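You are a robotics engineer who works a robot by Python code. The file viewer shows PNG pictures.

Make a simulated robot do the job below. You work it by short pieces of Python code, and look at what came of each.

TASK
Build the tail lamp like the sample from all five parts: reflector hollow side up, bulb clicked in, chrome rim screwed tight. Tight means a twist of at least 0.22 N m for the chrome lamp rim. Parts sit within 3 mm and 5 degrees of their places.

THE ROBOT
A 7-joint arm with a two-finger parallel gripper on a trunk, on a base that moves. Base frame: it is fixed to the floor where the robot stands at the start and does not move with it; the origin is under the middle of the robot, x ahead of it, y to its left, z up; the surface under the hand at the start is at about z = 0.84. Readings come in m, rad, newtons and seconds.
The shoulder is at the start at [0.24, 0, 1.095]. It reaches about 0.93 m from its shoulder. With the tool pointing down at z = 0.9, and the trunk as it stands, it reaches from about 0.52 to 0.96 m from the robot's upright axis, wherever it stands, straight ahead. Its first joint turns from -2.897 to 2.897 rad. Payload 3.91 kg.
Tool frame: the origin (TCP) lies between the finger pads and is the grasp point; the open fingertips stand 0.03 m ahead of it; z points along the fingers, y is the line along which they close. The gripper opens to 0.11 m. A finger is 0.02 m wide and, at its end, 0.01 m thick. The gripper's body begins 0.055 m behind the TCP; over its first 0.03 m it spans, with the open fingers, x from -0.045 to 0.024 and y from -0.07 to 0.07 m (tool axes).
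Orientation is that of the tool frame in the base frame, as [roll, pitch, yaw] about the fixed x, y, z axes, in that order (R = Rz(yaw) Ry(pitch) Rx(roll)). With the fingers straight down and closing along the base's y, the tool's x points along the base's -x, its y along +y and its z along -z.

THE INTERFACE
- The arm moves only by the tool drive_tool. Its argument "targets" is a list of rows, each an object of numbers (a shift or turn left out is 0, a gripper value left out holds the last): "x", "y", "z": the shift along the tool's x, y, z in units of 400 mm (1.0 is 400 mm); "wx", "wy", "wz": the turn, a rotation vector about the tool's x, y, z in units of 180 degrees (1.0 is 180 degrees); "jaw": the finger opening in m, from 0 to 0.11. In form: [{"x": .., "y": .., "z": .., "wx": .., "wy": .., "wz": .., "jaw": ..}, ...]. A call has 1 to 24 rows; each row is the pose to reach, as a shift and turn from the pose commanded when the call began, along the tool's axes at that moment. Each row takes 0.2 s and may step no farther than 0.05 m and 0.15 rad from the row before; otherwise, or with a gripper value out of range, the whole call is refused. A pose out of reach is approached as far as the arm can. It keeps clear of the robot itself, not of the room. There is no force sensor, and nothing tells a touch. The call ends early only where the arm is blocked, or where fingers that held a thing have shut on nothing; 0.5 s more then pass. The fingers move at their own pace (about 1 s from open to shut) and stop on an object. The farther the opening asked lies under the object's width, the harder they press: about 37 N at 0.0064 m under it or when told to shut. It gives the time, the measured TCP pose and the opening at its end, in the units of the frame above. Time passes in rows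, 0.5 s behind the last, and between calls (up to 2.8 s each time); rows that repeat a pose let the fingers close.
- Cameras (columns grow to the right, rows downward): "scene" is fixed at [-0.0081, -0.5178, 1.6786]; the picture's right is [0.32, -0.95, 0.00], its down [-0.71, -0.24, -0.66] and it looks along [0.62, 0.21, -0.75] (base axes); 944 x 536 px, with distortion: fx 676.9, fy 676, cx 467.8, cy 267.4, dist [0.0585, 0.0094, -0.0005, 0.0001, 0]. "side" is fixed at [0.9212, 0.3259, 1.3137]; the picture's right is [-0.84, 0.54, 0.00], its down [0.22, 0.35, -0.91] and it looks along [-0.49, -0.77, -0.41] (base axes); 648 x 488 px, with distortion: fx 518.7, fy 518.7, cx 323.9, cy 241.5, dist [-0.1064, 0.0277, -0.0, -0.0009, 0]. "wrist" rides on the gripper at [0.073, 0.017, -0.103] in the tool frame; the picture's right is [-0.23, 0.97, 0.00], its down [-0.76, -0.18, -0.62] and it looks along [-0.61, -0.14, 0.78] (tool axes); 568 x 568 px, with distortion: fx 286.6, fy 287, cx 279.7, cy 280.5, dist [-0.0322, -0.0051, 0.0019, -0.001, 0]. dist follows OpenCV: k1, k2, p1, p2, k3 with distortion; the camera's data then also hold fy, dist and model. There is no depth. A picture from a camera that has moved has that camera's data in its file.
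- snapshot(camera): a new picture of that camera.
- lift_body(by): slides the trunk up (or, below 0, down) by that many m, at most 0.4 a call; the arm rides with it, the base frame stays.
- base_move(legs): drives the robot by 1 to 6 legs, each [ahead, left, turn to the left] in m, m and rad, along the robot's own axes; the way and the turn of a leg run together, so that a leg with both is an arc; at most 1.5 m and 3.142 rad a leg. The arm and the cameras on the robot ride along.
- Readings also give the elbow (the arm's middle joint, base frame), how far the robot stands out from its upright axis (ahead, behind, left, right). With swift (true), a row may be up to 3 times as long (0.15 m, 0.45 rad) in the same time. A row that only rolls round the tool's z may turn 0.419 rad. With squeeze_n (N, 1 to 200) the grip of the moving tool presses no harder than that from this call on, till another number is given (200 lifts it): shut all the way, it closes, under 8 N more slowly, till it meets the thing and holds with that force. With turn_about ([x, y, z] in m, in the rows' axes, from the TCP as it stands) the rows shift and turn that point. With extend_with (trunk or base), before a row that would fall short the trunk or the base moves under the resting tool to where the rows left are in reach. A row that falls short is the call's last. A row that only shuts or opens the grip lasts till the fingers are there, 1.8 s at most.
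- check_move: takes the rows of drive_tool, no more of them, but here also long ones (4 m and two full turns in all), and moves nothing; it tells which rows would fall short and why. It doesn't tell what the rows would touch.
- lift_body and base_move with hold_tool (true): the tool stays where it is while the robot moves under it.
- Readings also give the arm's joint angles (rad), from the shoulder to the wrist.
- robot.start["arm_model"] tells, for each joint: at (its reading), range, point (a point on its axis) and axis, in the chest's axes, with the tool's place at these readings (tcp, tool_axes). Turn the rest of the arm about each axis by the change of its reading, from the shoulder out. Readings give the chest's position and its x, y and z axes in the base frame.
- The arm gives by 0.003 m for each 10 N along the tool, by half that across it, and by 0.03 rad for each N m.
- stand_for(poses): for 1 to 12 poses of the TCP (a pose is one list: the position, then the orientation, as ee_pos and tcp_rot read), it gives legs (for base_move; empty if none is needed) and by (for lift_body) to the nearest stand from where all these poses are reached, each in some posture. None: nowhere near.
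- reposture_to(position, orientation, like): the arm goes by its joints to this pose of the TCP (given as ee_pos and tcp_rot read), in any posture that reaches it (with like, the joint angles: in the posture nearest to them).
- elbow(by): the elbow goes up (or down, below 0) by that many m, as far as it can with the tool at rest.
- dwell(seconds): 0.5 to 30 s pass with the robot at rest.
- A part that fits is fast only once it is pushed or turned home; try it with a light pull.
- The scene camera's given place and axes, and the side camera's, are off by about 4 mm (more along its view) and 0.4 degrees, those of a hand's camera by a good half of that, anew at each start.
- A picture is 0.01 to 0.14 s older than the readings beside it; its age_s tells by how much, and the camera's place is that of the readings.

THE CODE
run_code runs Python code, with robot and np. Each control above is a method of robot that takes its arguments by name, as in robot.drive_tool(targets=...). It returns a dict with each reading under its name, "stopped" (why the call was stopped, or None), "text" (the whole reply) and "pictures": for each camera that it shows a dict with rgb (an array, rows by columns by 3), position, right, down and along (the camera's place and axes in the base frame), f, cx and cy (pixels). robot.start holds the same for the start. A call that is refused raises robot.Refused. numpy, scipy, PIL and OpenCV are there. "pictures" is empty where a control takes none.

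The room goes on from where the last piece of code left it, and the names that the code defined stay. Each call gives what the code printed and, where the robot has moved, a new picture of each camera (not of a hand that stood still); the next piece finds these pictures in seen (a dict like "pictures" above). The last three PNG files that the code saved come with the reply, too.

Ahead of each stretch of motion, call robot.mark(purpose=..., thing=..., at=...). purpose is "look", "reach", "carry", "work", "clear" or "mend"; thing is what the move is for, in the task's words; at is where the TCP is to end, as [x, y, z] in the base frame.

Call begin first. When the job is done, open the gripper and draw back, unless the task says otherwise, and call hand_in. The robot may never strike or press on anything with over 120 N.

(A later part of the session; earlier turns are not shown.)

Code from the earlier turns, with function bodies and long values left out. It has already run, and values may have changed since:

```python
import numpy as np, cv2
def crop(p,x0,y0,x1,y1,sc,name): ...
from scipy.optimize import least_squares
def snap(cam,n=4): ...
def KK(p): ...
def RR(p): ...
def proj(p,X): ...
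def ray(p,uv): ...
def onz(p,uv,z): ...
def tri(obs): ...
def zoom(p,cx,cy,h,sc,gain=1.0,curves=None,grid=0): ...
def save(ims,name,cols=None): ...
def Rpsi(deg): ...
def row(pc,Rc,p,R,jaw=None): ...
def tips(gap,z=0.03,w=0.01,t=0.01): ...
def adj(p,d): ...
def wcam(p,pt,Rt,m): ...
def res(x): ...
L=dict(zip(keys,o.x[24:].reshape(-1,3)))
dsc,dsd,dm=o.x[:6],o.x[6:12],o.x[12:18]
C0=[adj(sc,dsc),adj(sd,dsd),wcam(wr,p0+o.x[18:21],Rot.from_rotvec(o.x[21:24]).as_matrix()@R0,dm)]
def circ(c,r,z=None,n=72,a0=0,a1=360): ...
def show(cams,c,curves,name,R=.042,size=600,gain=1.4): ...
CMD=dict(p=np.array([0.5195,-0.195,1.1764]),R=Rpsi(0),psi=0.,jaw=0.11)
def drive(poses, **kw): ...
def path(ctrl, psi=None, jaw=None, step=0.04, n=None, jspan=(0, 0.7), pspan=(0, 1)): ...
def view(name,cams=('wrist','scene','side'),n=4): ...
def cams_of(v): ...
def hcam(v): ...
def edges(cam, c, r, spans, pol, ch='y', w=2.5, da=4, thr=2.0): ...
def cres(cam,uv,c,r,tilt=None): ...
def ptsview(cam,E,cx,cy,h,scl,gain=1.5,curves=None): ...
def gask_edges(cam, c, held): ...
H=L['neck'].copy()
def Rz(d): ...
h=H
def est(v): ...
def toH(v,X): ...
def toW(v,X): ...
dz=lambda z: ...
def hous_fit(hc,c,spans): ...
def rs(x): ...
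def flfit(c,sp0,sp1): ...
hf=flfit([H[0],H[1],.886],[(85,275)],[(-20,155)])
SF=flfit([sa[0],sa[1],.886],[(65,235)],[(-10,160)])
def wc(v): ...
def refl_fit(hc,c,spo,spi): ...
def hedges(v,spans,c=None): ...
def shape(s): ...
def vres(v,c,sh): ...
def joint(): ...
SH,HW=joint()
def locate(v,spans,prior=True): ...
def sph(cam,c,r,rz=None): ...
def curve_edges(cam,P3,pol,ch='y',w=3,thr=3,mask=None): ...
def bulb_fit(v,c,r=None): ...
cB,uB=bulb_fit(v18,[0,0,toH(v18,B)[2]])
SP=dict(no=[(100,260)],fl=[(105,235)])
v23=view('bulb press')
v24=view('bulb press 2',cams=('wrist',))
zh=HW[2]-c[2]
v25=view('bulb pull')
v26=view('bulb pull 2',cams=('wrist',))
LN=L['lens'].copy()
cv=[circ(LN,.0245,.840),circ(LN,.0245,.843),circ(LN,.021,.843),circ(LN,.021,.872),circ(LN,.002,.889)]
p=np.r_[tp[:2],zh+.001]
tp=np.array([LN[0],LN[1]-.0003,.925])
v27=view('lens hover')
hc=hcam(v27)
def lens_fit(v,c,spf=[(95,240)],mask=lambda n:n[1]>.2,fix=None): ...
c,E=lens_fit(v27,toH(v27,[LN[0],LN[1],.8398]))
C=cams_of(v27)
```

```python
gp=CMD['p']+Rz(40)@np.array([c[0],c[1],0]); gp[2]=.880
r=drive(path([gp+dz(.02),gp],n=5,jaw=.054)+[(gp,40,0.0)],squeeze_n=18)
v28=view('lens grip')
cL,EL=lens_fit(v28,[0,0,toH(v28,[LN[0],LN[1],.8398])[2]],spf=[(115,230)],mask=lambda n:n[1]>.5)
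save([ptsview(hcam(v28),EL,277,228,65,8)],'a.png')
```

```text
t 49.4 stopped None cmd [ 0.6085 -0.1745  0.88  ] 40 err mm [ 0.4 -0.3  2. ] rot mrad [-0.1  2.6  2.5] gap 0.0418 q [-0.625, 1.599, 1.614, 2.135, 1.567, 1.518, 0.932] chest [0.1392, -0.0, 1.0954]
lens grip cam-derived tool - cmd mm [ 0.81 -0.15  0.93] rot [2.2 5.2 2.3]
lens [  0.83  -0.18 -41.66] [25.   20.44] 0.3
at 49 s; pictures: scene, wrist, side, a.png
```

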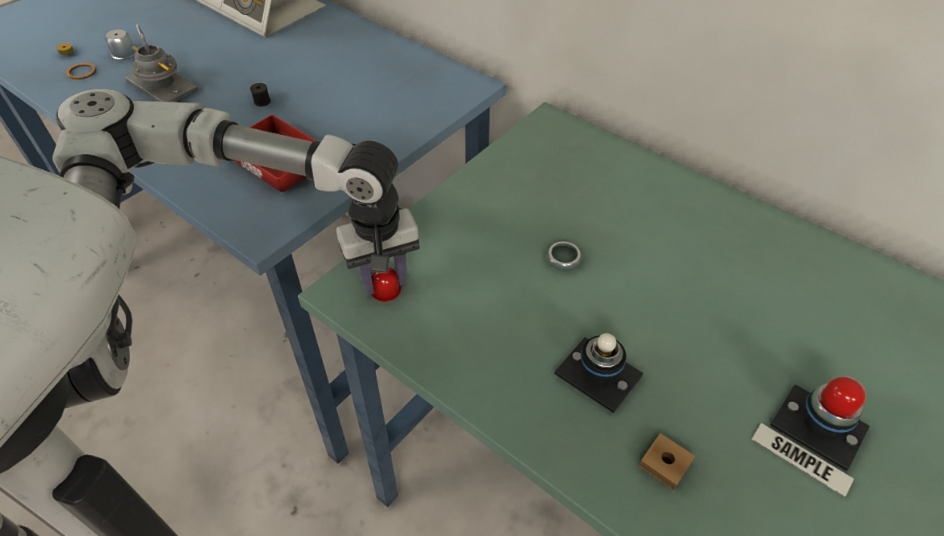

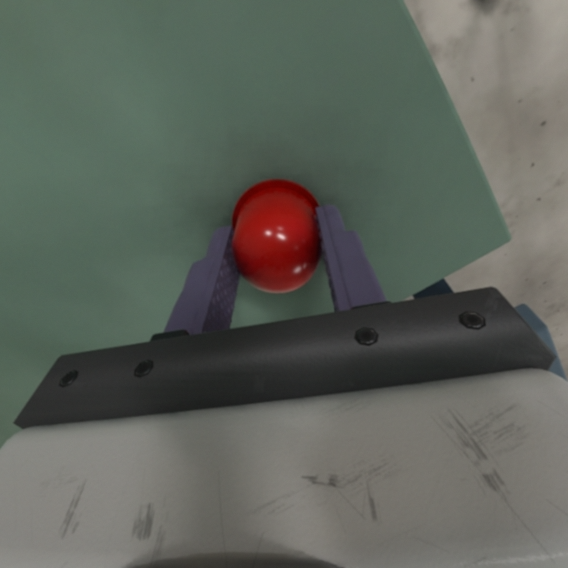

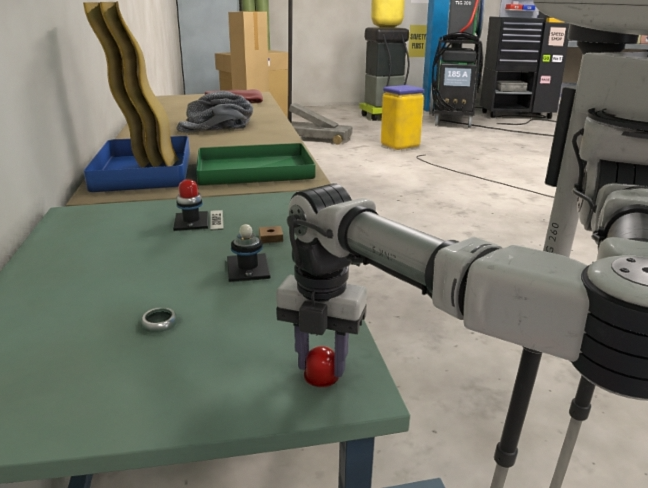

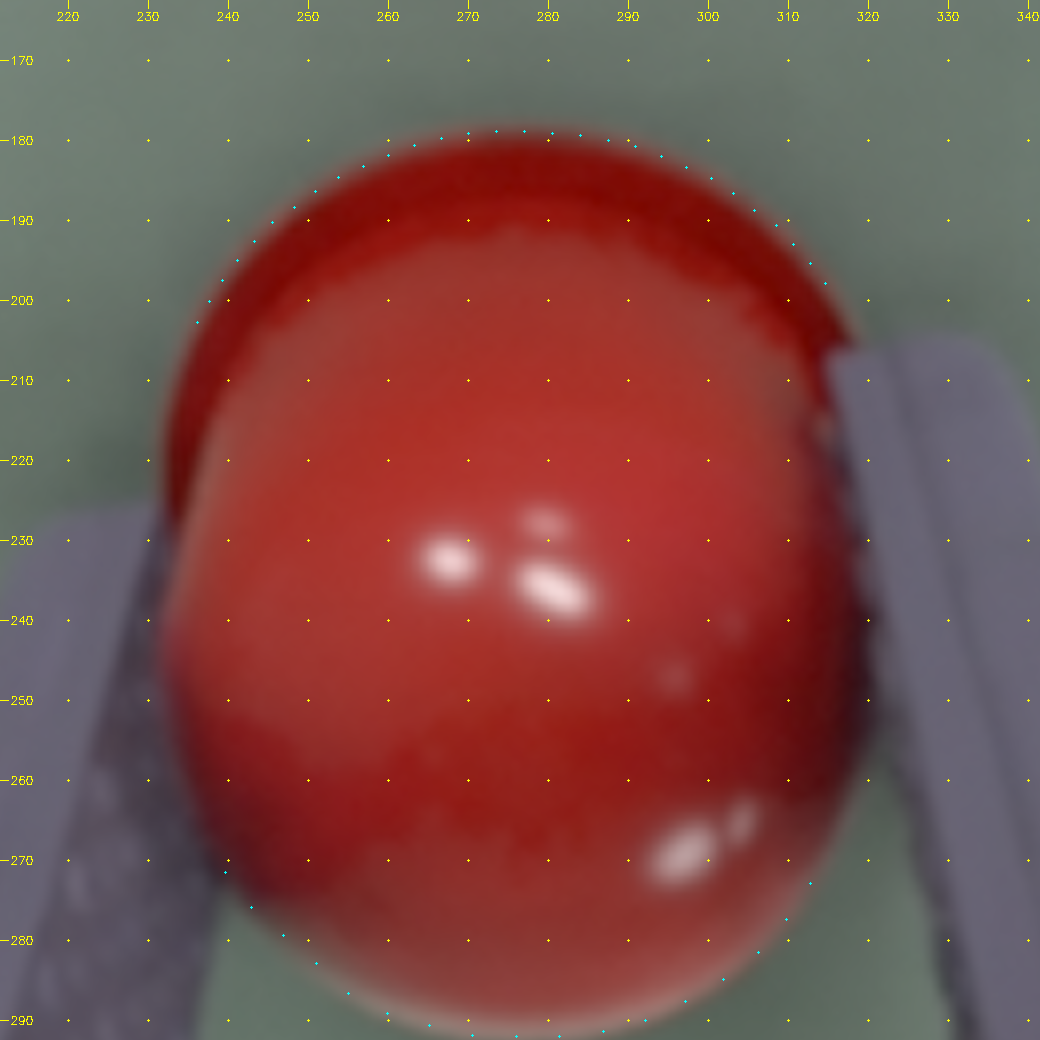

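```python
p=CMD['p'].copy(); cL[:2]=[.0004,-.0001]
tp=HW-Rz(40)@np.r_[cL[:2],0]-[.0005,.0002,0]; tp[2]=.956
robot.mark(purpose='carry',thing='red lens',at=[float(tp[0]),float(tp[1]),0.9405])
ps=path([(p[0],p[1],1.02),(tp[0]+.02,tp[1]+.1,1.06),(tp[0],tp[1],1.06),(tp[0],tp[1],1.02),tp],step=.044)
print([((q[0]-tp)*1e3).round(1) for q in ps[-6:]])
assert all(q[0][2]>.99 or np.linalg.norm((q[0]-tp)[:2])<.002 or np.linalg.norm((q[0]-tp)[:2])>.08 for q in ps)
r=drive(ps)
v29=view('lens over housing')
c=locate(v29,dict(no=[(125,215)],fl=[(100,235)]))
save([ptsview(hcam(v29),list(v29['HE'].values())+EL,277,215,80,7)],'a.png')
C=cams_of(v29); zb=H[2]-c[2]+cL[2]
show(C[:2],[h[0],h[1],.915],[circ(H,.0245,zb)],'b.png',R=.05,size=700)
```

```text
[array([ 7.5, 44.5, 78.7]), array([ 2.7, 15.5, 63.9]), array([ 0.5,  2.6, 39.7]), array([ 0. ,  0.2, 18.5]), array([0. , 0. , 4.8]), array([0., 0., 0.])]
t 53.1 stopped None cmd [ 0.5586 -0.529   0.956 ] 40.0 err mm [ 1.4 -0.7 -1. ] rot mrad [-0.1  2.6  2.5] gap 0.0417 q [0.389, 1.723, 1.604, 1.267, 1.412, 1.585, 0.785] chest [0.1392, -0.0, 1.0954]
lens over housing cam-derived tool - cmd mm [ 1.7   0.98 -0.63] rot [1.6 5.8 2.9]
lens over housing housing in hand [ -0.07   0.18 -56.56] rms 0.35 tcp-cmd [ 1.04  0.28 -0.54]
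at 53 s; pictures: scene, wrist, side, a.png, b.png
```

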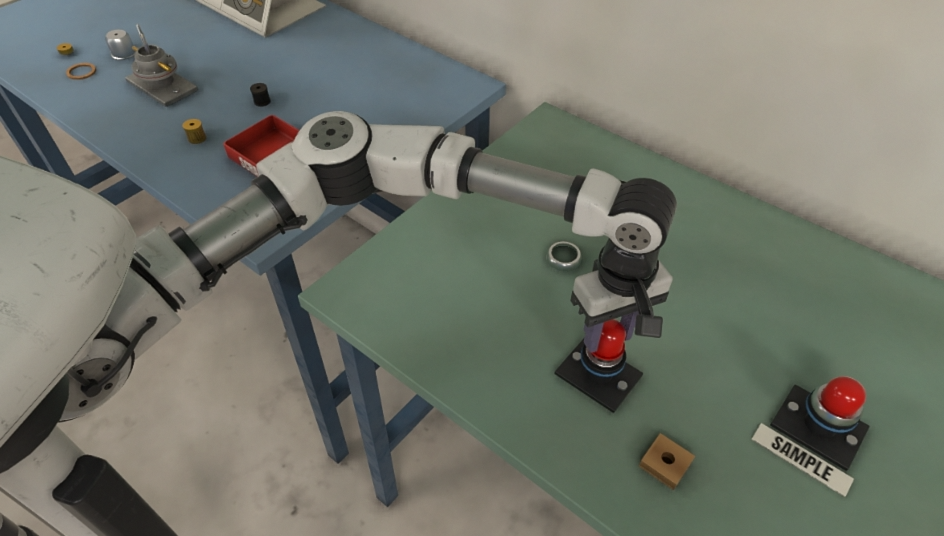

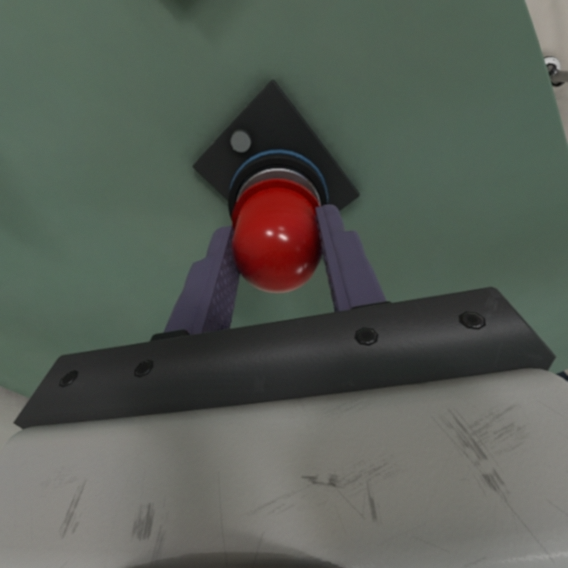

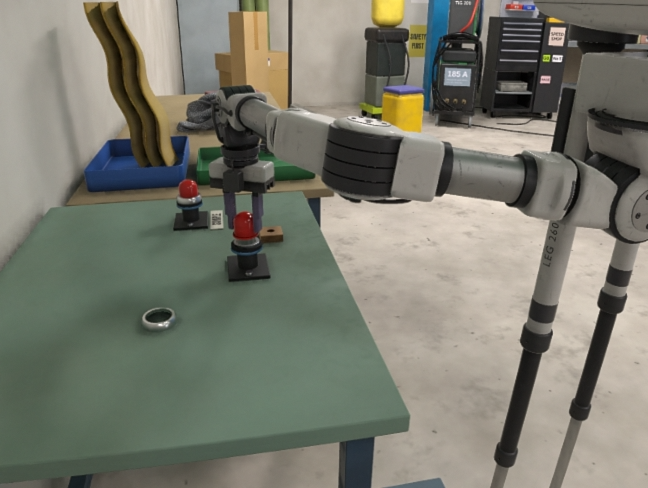

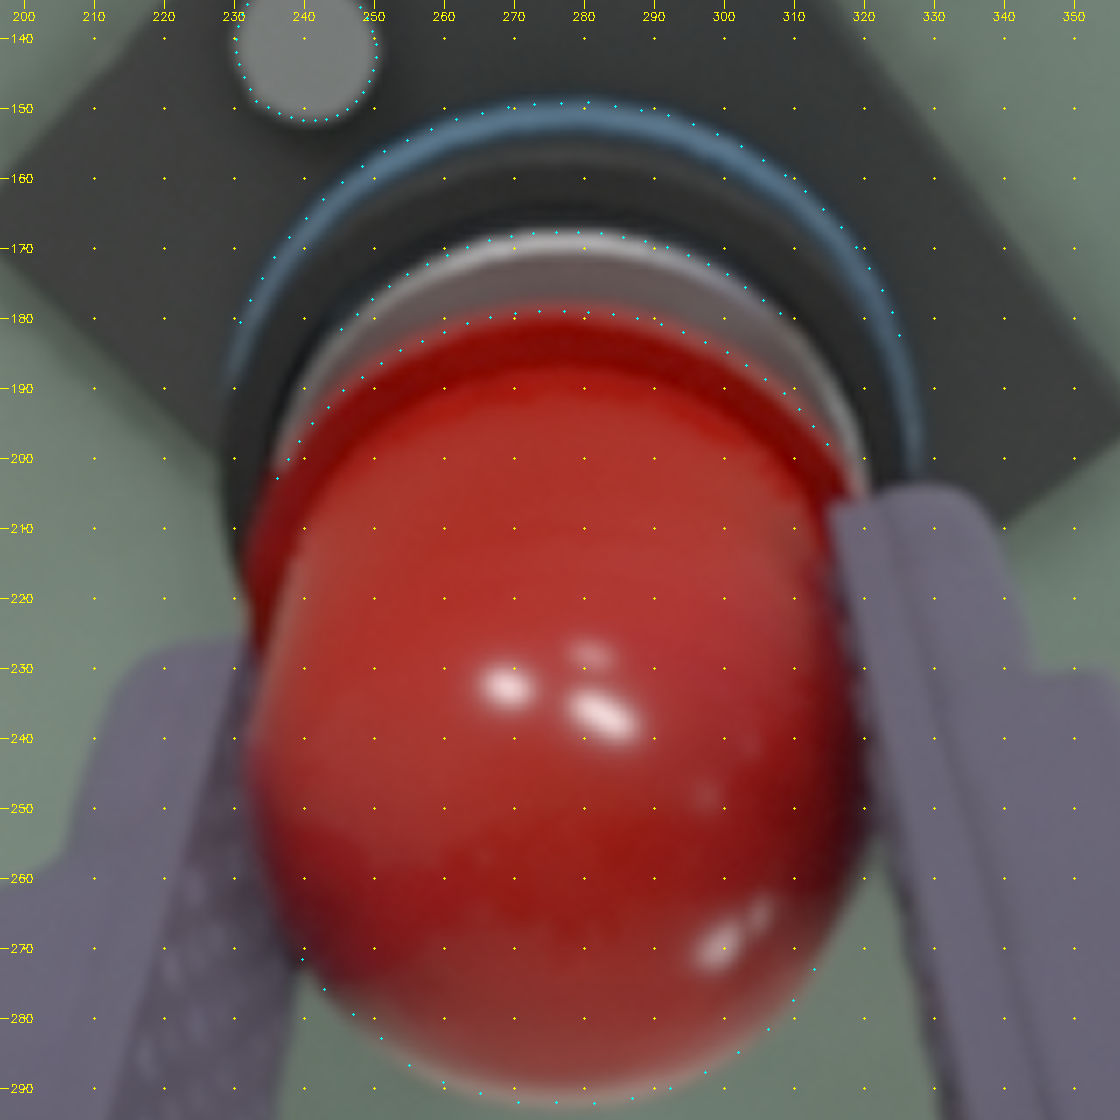

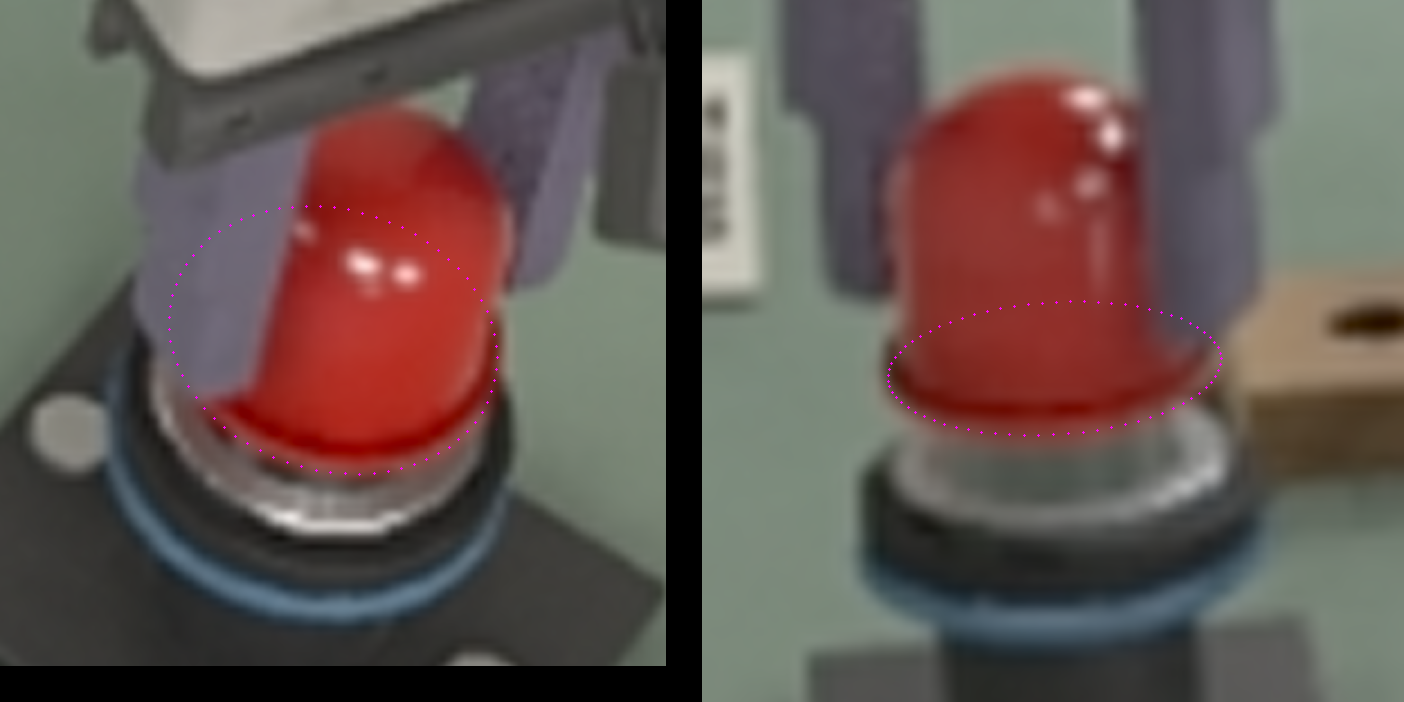

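```python
tp=CMD['p']+Rz(40)@np.array([-.0003,0,0])
r=drive([(np.r_[tp[:2],z],40,None) for z in (.954,.9515,.949)])
v30=view('lens entering',cams=('wrist',))
c=locate(v30,dict(no=[(135,205)],fl=[(100,235)]))
if c[2]>-.0518:
    tp=tp+Rz(40)@np.r_[(c[:2]-cL[:2])*.7,0]
    r=drive([(np.r_[tp[:2],z],40,None) for z in (.946,.9425,.940)])
    v30=view('lens down')
    c=locate(v30,dict(fl=[(100,235)]))
save([ptsview(hcam(v30),list(v30['HE'].values())+EL,277,215,80,7,curves=[circ(c,.0251)])],'a.png')
C=cams_of(v30); zb=H[2]
show(C[:2],[h[0],h[1],.915],[circ(H,.0245,zb)],'b.png',R=.05,size=700)
```

```text
t 54.0 stopped None cmd [ 0.5583 -0.5292  0.949 ] 40 err mm [-0.1  1.3 -0.1] rot mrad [-0.1  2.6  2.5] gap 0.0417 q [0.386, 1.714, 1.609, 1.276, 1.419, 1.574, 0.78] chest [0.1393, -0.0, 1.0954]
lens entering cam-derived tool - cmd mm [1.9  0.27 0.35] rot [-0.2  5.2  2.5]
lens entering housing in hand [  0.13  -0.71 -49.99] rms 0.41 tcp-cmd [ 0.54  1.03 -0.11]
t 54.8 stopped None cmd [ 0.5585 -0.5297  0.94  ] 40 err mm [ 0.1 -0.1  1.7] rot mrad [-0.1  2.6  2.5] gap 0.0417 q [0.391, 1.705, 1.616, 1.274, 1.424, 1.566, 0.78] chest [0.139, 0.0002, 1.0956]
lens down cam-derived tool - cmd mm [-0.27  0.74  1.96] rot [0.4 3.8 2. ]
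lens down housing in hand [  1.2   -0.13 -43.06] rms 0.4 tcp-cmd [-0.03  0.35  1.96]
at 55 s; pictures: scene, wrist, side, a.png, b.png
```

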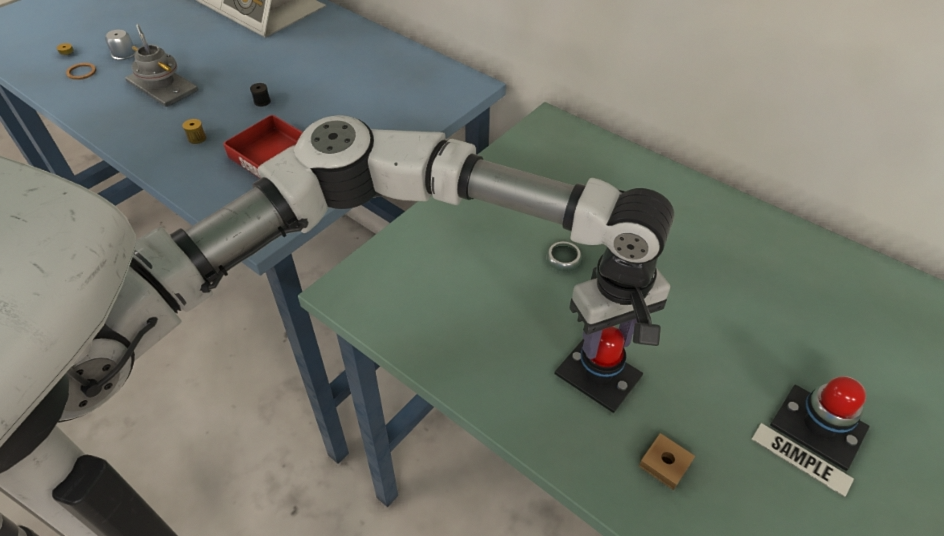

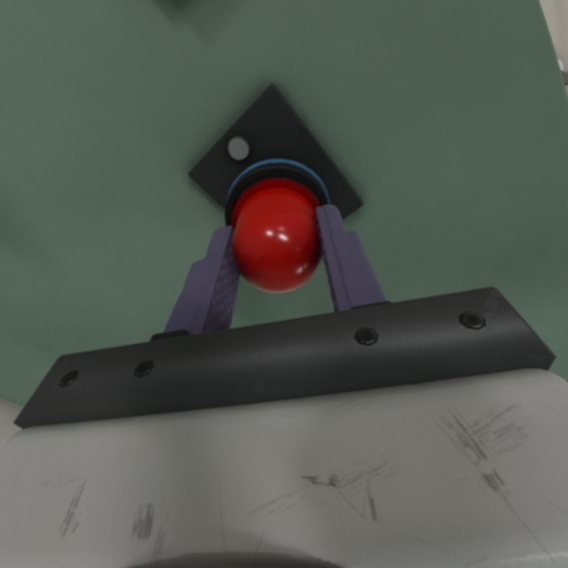

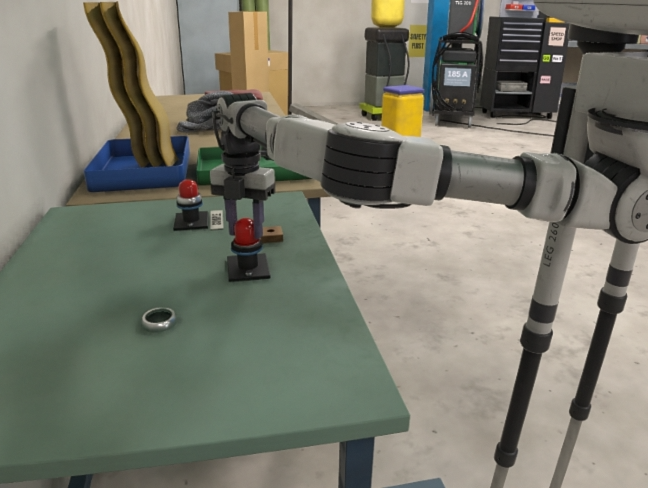

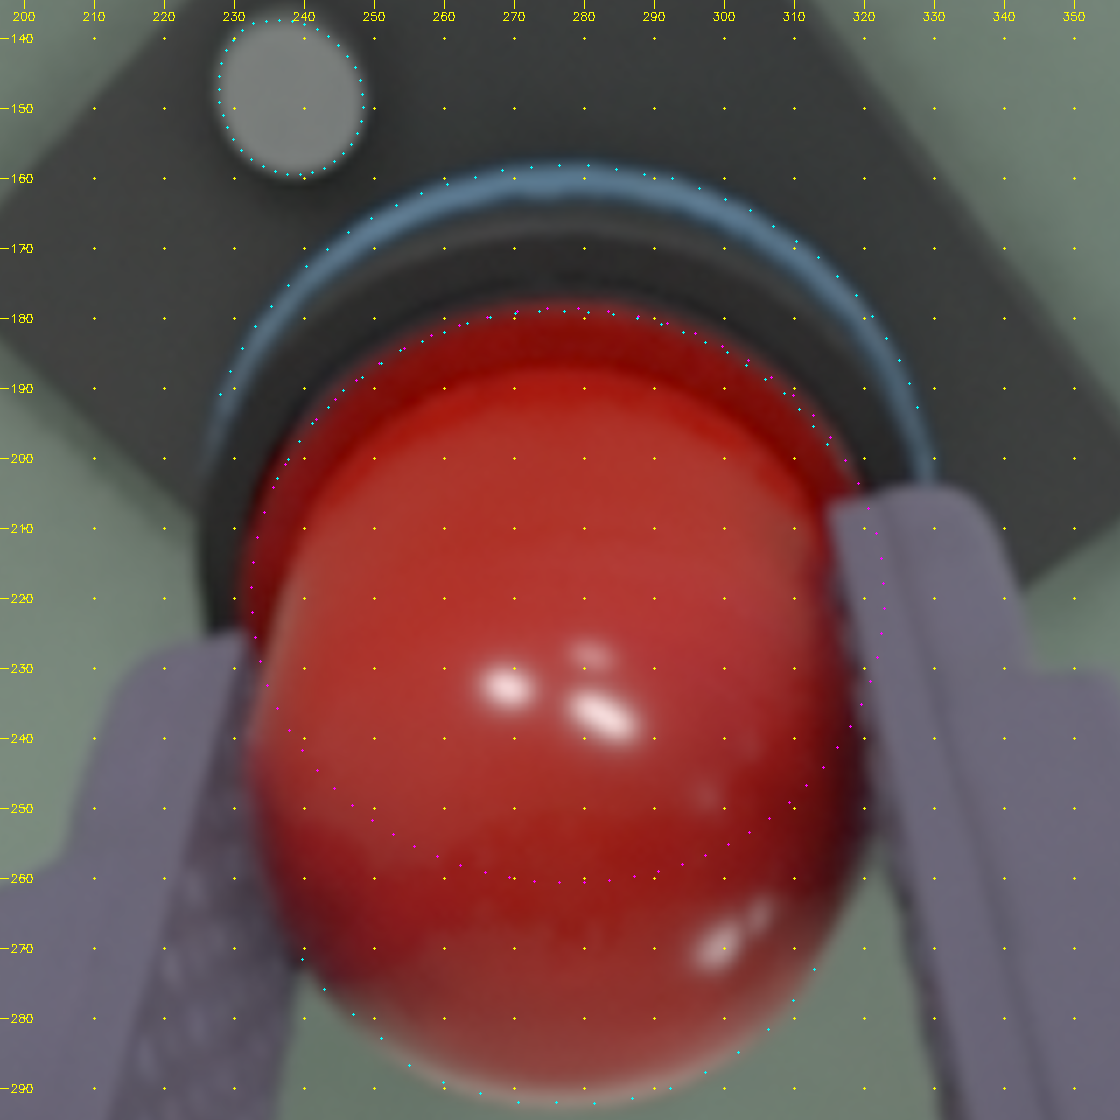

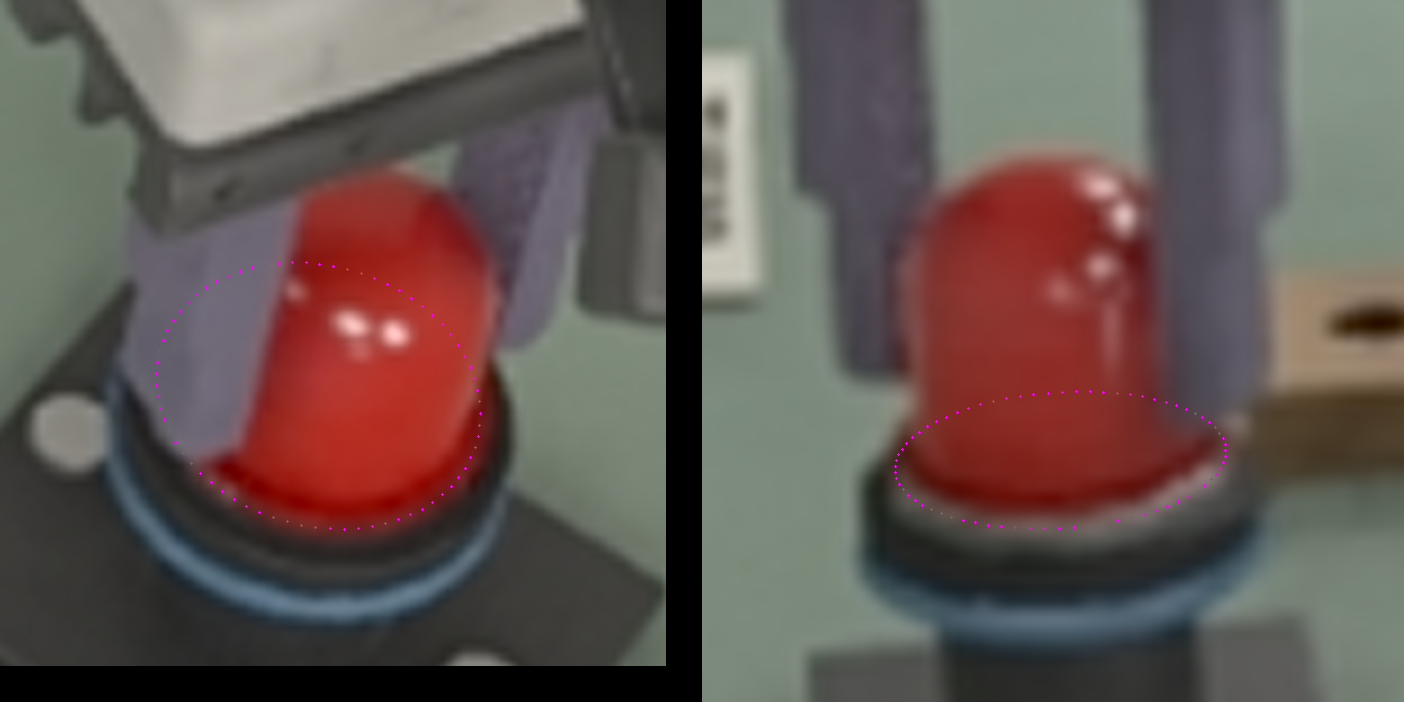

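```python
p=CMD['p']+Rz(40)@np.array([.0008,.0001,.0012])
robot.mark(purpose='clear',thing='red lens',at=[float(p[0]),float(p[1]),1.0])
r=drive([(p,40,None),(p,40,.078)])
RM=L['rim']+[.0003,-.0007,0]
robot.mark(purpose='reach',thing='chrome rim',at=[float(RM[0]),float(RM[1]),0.872])
tp=np.array([RM[0],RM[1],.895])
ps=path([(p[0],p[1],1.04),(p[0]+.02,p[1]+.01,1.05),(tp[0],tp[1],1.03),tp],psi=220,n=24)
# an even turn with soft ends, within the row limit
wgt=np.r_[.25,.5,.75,np.ones(18),.75,.5,.25]; wgt=np.r_[.3,.65,np.ones(20),.65,.3]; an=40+180*np.cumsum(wgt)/wgt.sum()
ps=[(q[0],a,None) for q,a in zip(ps,an)]
print(np.radians(np.diff(an).max()),[((q[0]-p)*1e3).round(0) for q in ps[:8]])
print(robot.check_move(targets=[row(CMD['p'],CMD['R'],q[0],Rpsi(q[1])) for q in ps])['text'])
r=drive(ps); print(r['text'])
v31=view('rim hover')
C=[adj(v31['scene'],dsc),adj(v31['side'],dsd),wc(v31)]
save([zoom(C[2],277,212,65,8,1.4,[circ(RM,.022),circ(RM,.029,.84)],10)],'a.png')
show(C[:2],[h[0],h[1],.915],[circ(H,.0245,H[2])],'b.png',R=.045,size=700)
```

```text
t 55.7 stopped None cmd [ 0.559  -0.5291  0.9412] 40 err mm [-1.2 -0.1 -0.2] rot mrad [-0.1  2.6  2.5] gap 0.0777 q [0.389, 1.705, 1.618, 1.274, 1.426, 1.566, 0.782] chest [0.1392, -0.0, 1.0954]
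0.14345171934200007 [array([0., 0., 2.]), array([0., 0., 7.]), array([ 0.,  0., 15.]), array([ 1.,  0., 27.]), array([ 3.,  1., 40.]), array([ 7.,  3., 55.]), array([16.,  8., 70.]), array([30., 14., 80.])]
would fall short: row 24 (row 24: joint 7 at its end (1 is at the shoulder); short by 0.001 m and 1.449 rad; another posture of the arm reaches the last pose; with extend_with the robot looks for a place from which the rows are in reach)
t 60.8 stopped None cmd [ 0.7669 -0.43    0.895 ] 220.0 err mm [ 1.  -1.6  0. ] rot mrad [ 0.8  4.6 -2.1] gap 0.0777 q [0.26, 1.689, 1.815, 0.874, 1.318, 1.464, -1.803] chest [0.1392, -0.0, 1.0954]
clock: 60.8
ee_pos: [0.7679, -0.4316, 0.895]
tcp_rot: [-3.138, 0.003, 0.696]
finger_gap: 0.0777
joint angles: [0.26, 1.689, 1.815, 0.874, 1.318, 1.464, -1.803]
elbow: [0.5781, -0.1276, 1.131]
joints allow a turn about the tool's z of: [4.712, -1.222]
trunk travel left (down, up): [-0.61, 0.072]
robot x, y, heading: [0.0014, 0.0001, -0.001]
stands out: [0.861, 0.34, 0.34, 0.489]
chest position: [0.1392, -0.0, 1.0954]
chest axes: [[1.0, 0.0, 0.0], [0.0, 1.0, 0.0], [0.0, 0.0, 1.0]]
rim hover cam-derived tool - cmd mm [ 1.21 -0.78  0.52] rot [-3.9  2.8 -1.9]
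at 61 s; pictures: scene, wrist, side, a.png, b.png
```

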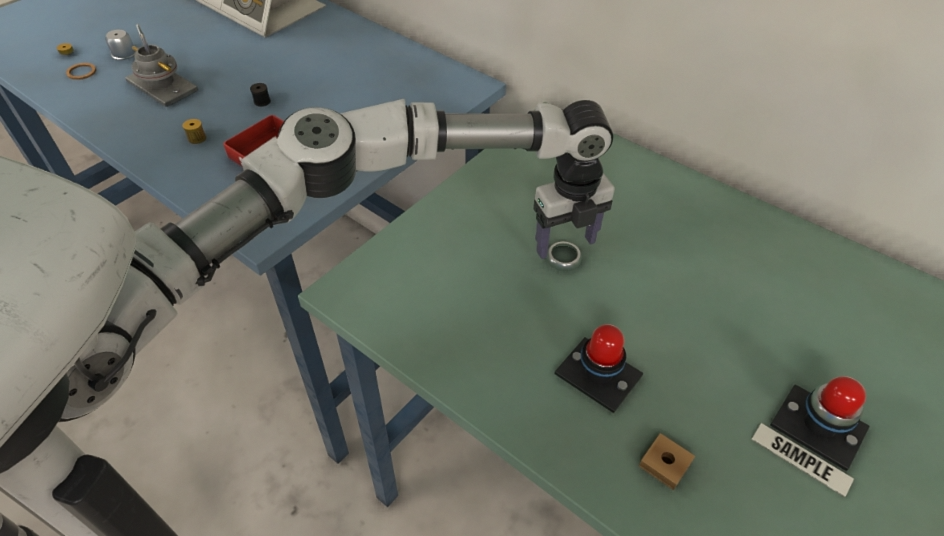

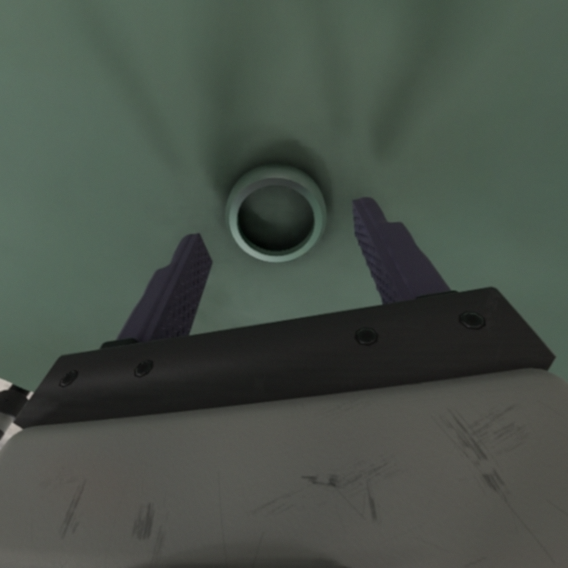

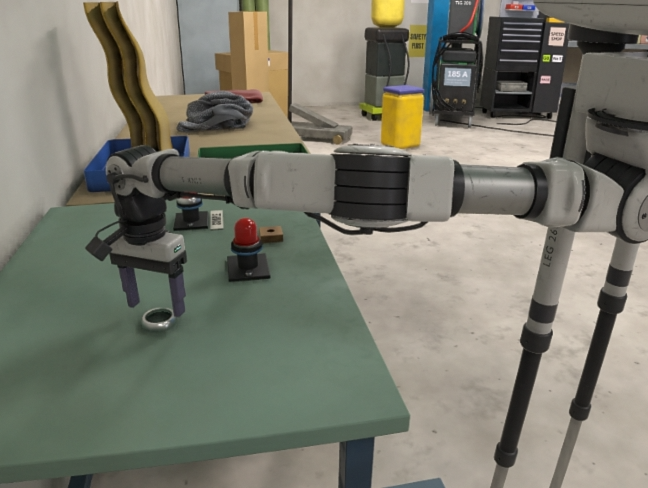

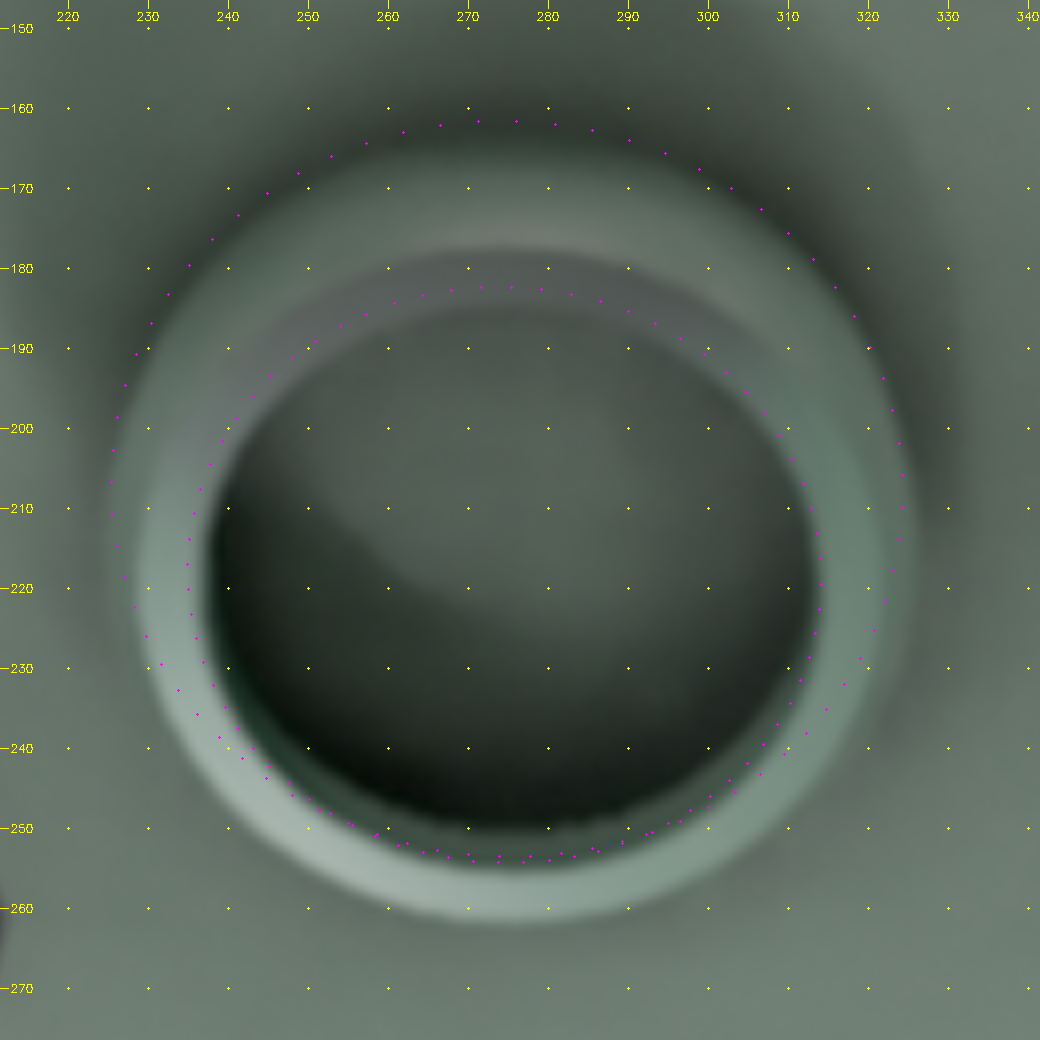

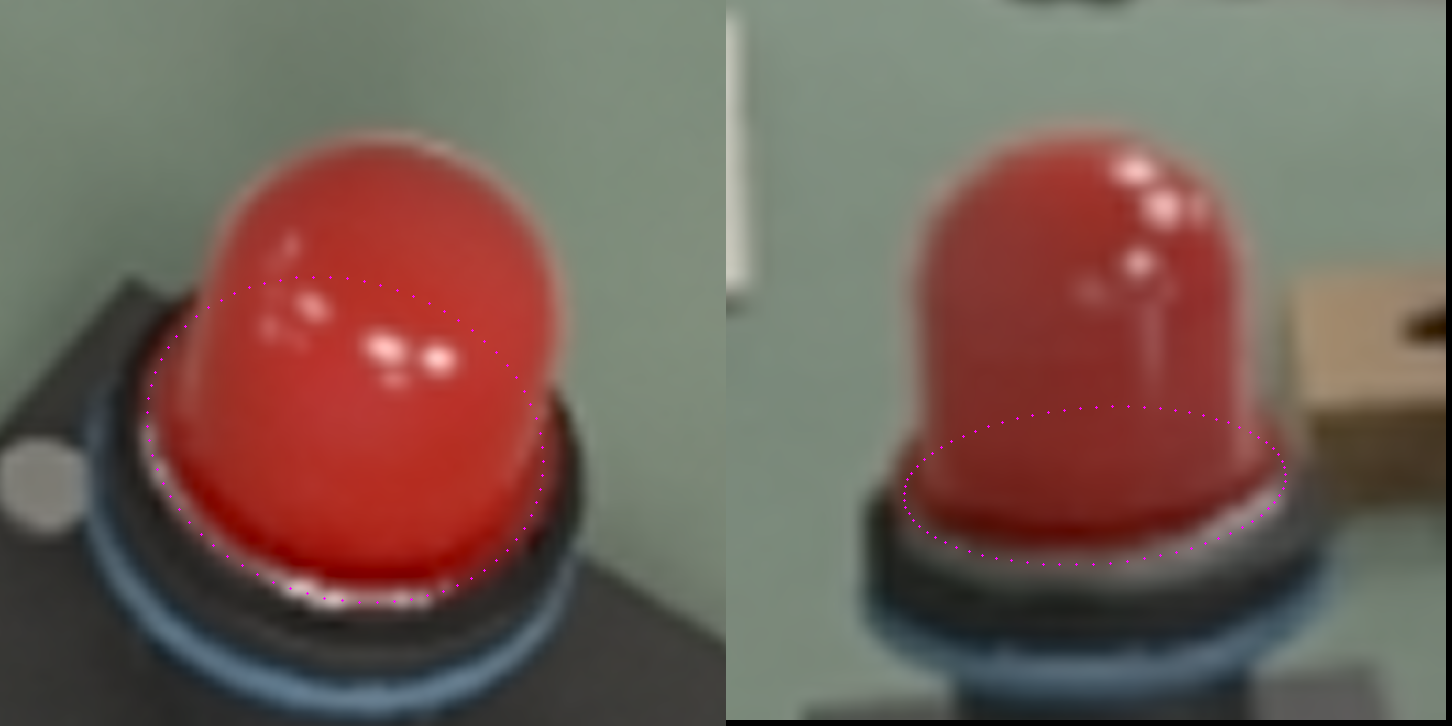

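```python
def dome_fit(cams,c):
    c=np.array(c,float)+dz(.028); x=np.r_[c,.021]
    for w in(3,1.5):
        D=[]
        for cm in cams:
            up=proj(cm,x[:3]+dz(.01))[0]-proj(cm,x[:3])[0]; up/=np.linalg.norm(up)
            D.append(curve_edges(cm,sph(cm,x[:3],x[3],.0175),-1,'red',w=w,thr=5,mask=lambda n:n@up>-.05))
        o=least_squares(lambda x:np.concatenate([((proj(cm,sph(cm,x[:3],x[3],.0175))[k]-u)*n).sum(1) for cm,(k,u,n) in zip(cams,D)]),x,x_scale=.001); x=o.x
    print((x*1e3).round(2),o.fun.std().round(2)); return x[:3]
a=dome_fit(C0[:2],[LN[0],LN[1],.84])
b=dome_fit(C[:2],H); print('mine - housing',((b-hf)*1e3).round(2),((b-H)*1e3).round(2))
s_=dome_fit(C0[:2],[SF[0],SF[1],.899]); print('sample - its housing',((s_-SF)*1e3).round(2))
hc=hcam(v31); c=toH(v31,RM)
def rim_fit(v,c,spi=[(-130,100)],spn=[(130,210)],spo=[(-90,20)]):
    hc=hcam(v); x=np.r_[c[:2],.0215,.0262]
    for w in (4,2):
        cc=np.r_[x[:2],c[2]]
        ei=np.r_[edges(hc,cc,x[2],spi,1,'y',w=w),edges(hc,cc,x[2],spn,1,'r',w=w,thr=1)]; eo=edges(hc,cc,x[3],spo,-1,'y',w=w)
        o=least_squares(lambda x:np.r_[cres(hc,ei,np.r_[x[:2],c[2]],x[2]),cres(hc,eo,np.r_[x[:2],c[2]],x[3])],x,x_scale=.001,loss='soft_l1',f_scale=.3);x=o.x
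    print('rim',(x*1e3).round(2),round(c[2]*1e3,2),o.fun.std().round(2)); return np.r_[x[:2],c[2]],[ei,eo]
c,E=rim_fit(v31,c+[.001,0,0])
save([ptsview(hc,E,277,212,65,7)],'a.png')
```

```text
[ 609.52 -173.91  866.96   20.92] 0.11
[ 559.13 -528.07  927.84   20.83] 0.11
mine - housing [ 0.14 -0.18 44.53] [ 0.16 -0.47 28.98]
[ 572.98 -822.28  927.52   21.13] 0.15
sample - its housing [-0.52  0.06 45.04]
rim [ 1.06 -1.39 21.75 26.15] -43.78 0.17
at 61 s; pictures: a.png
```

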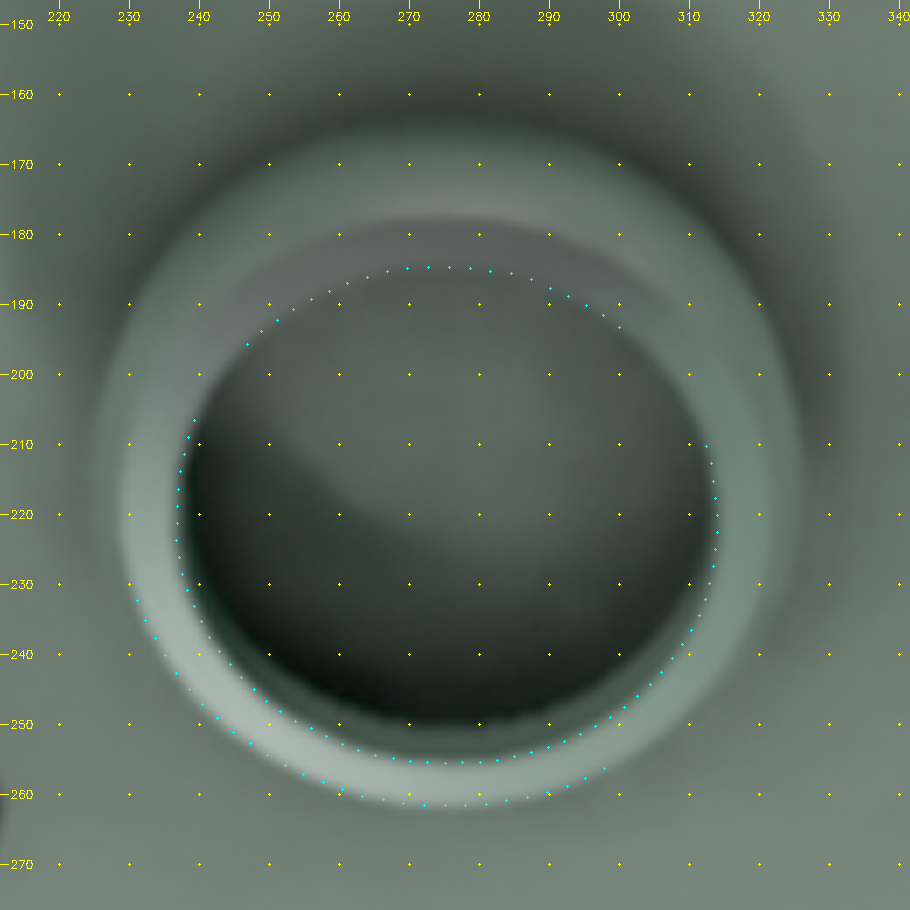

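```python
gp=CMD['p']+Rz(220)@np.array([c[0],c[1],0])*.8; gp[2]=.8705
r=drive(path([gp+dz(.01),gp],n=4,jaw=.07)+[(gp,220,0.0)],squeeze_n=14)
v32=view('rim grip')
cM,EM=rim_fit(v32,np.array([0,0,toH(v32,RM)[2]]),spo=[(-55,25)])
save([ptsview(hcam(v32),EM,277,232,70,6),zoom(v32['side'],158,312,30,14,1.4)],'a.png')
```

```text
t 63.8 stopped None cmd [ 0.7655 -0.4297  0.8705] 220 err mm [-0.1 -2.1 -1.3] rot mrad [-1.5  2.7 -5.1] gap 0.0558 q [0.257, 1.658, 1.831, 0.89, 1.337, 1.426, -1.813] chest [0.1392, -0.0, 1.0954]
rim grip cam-derived tool - cmd mm [ 0.18 -0.84 -0.76] rot [-2.9  0.6 -2.5]
rim [-0.72 -0.04 21.72 26.03] -17.98 0.28
at 64 s; pictures: scene, wrist, side, a.png
```

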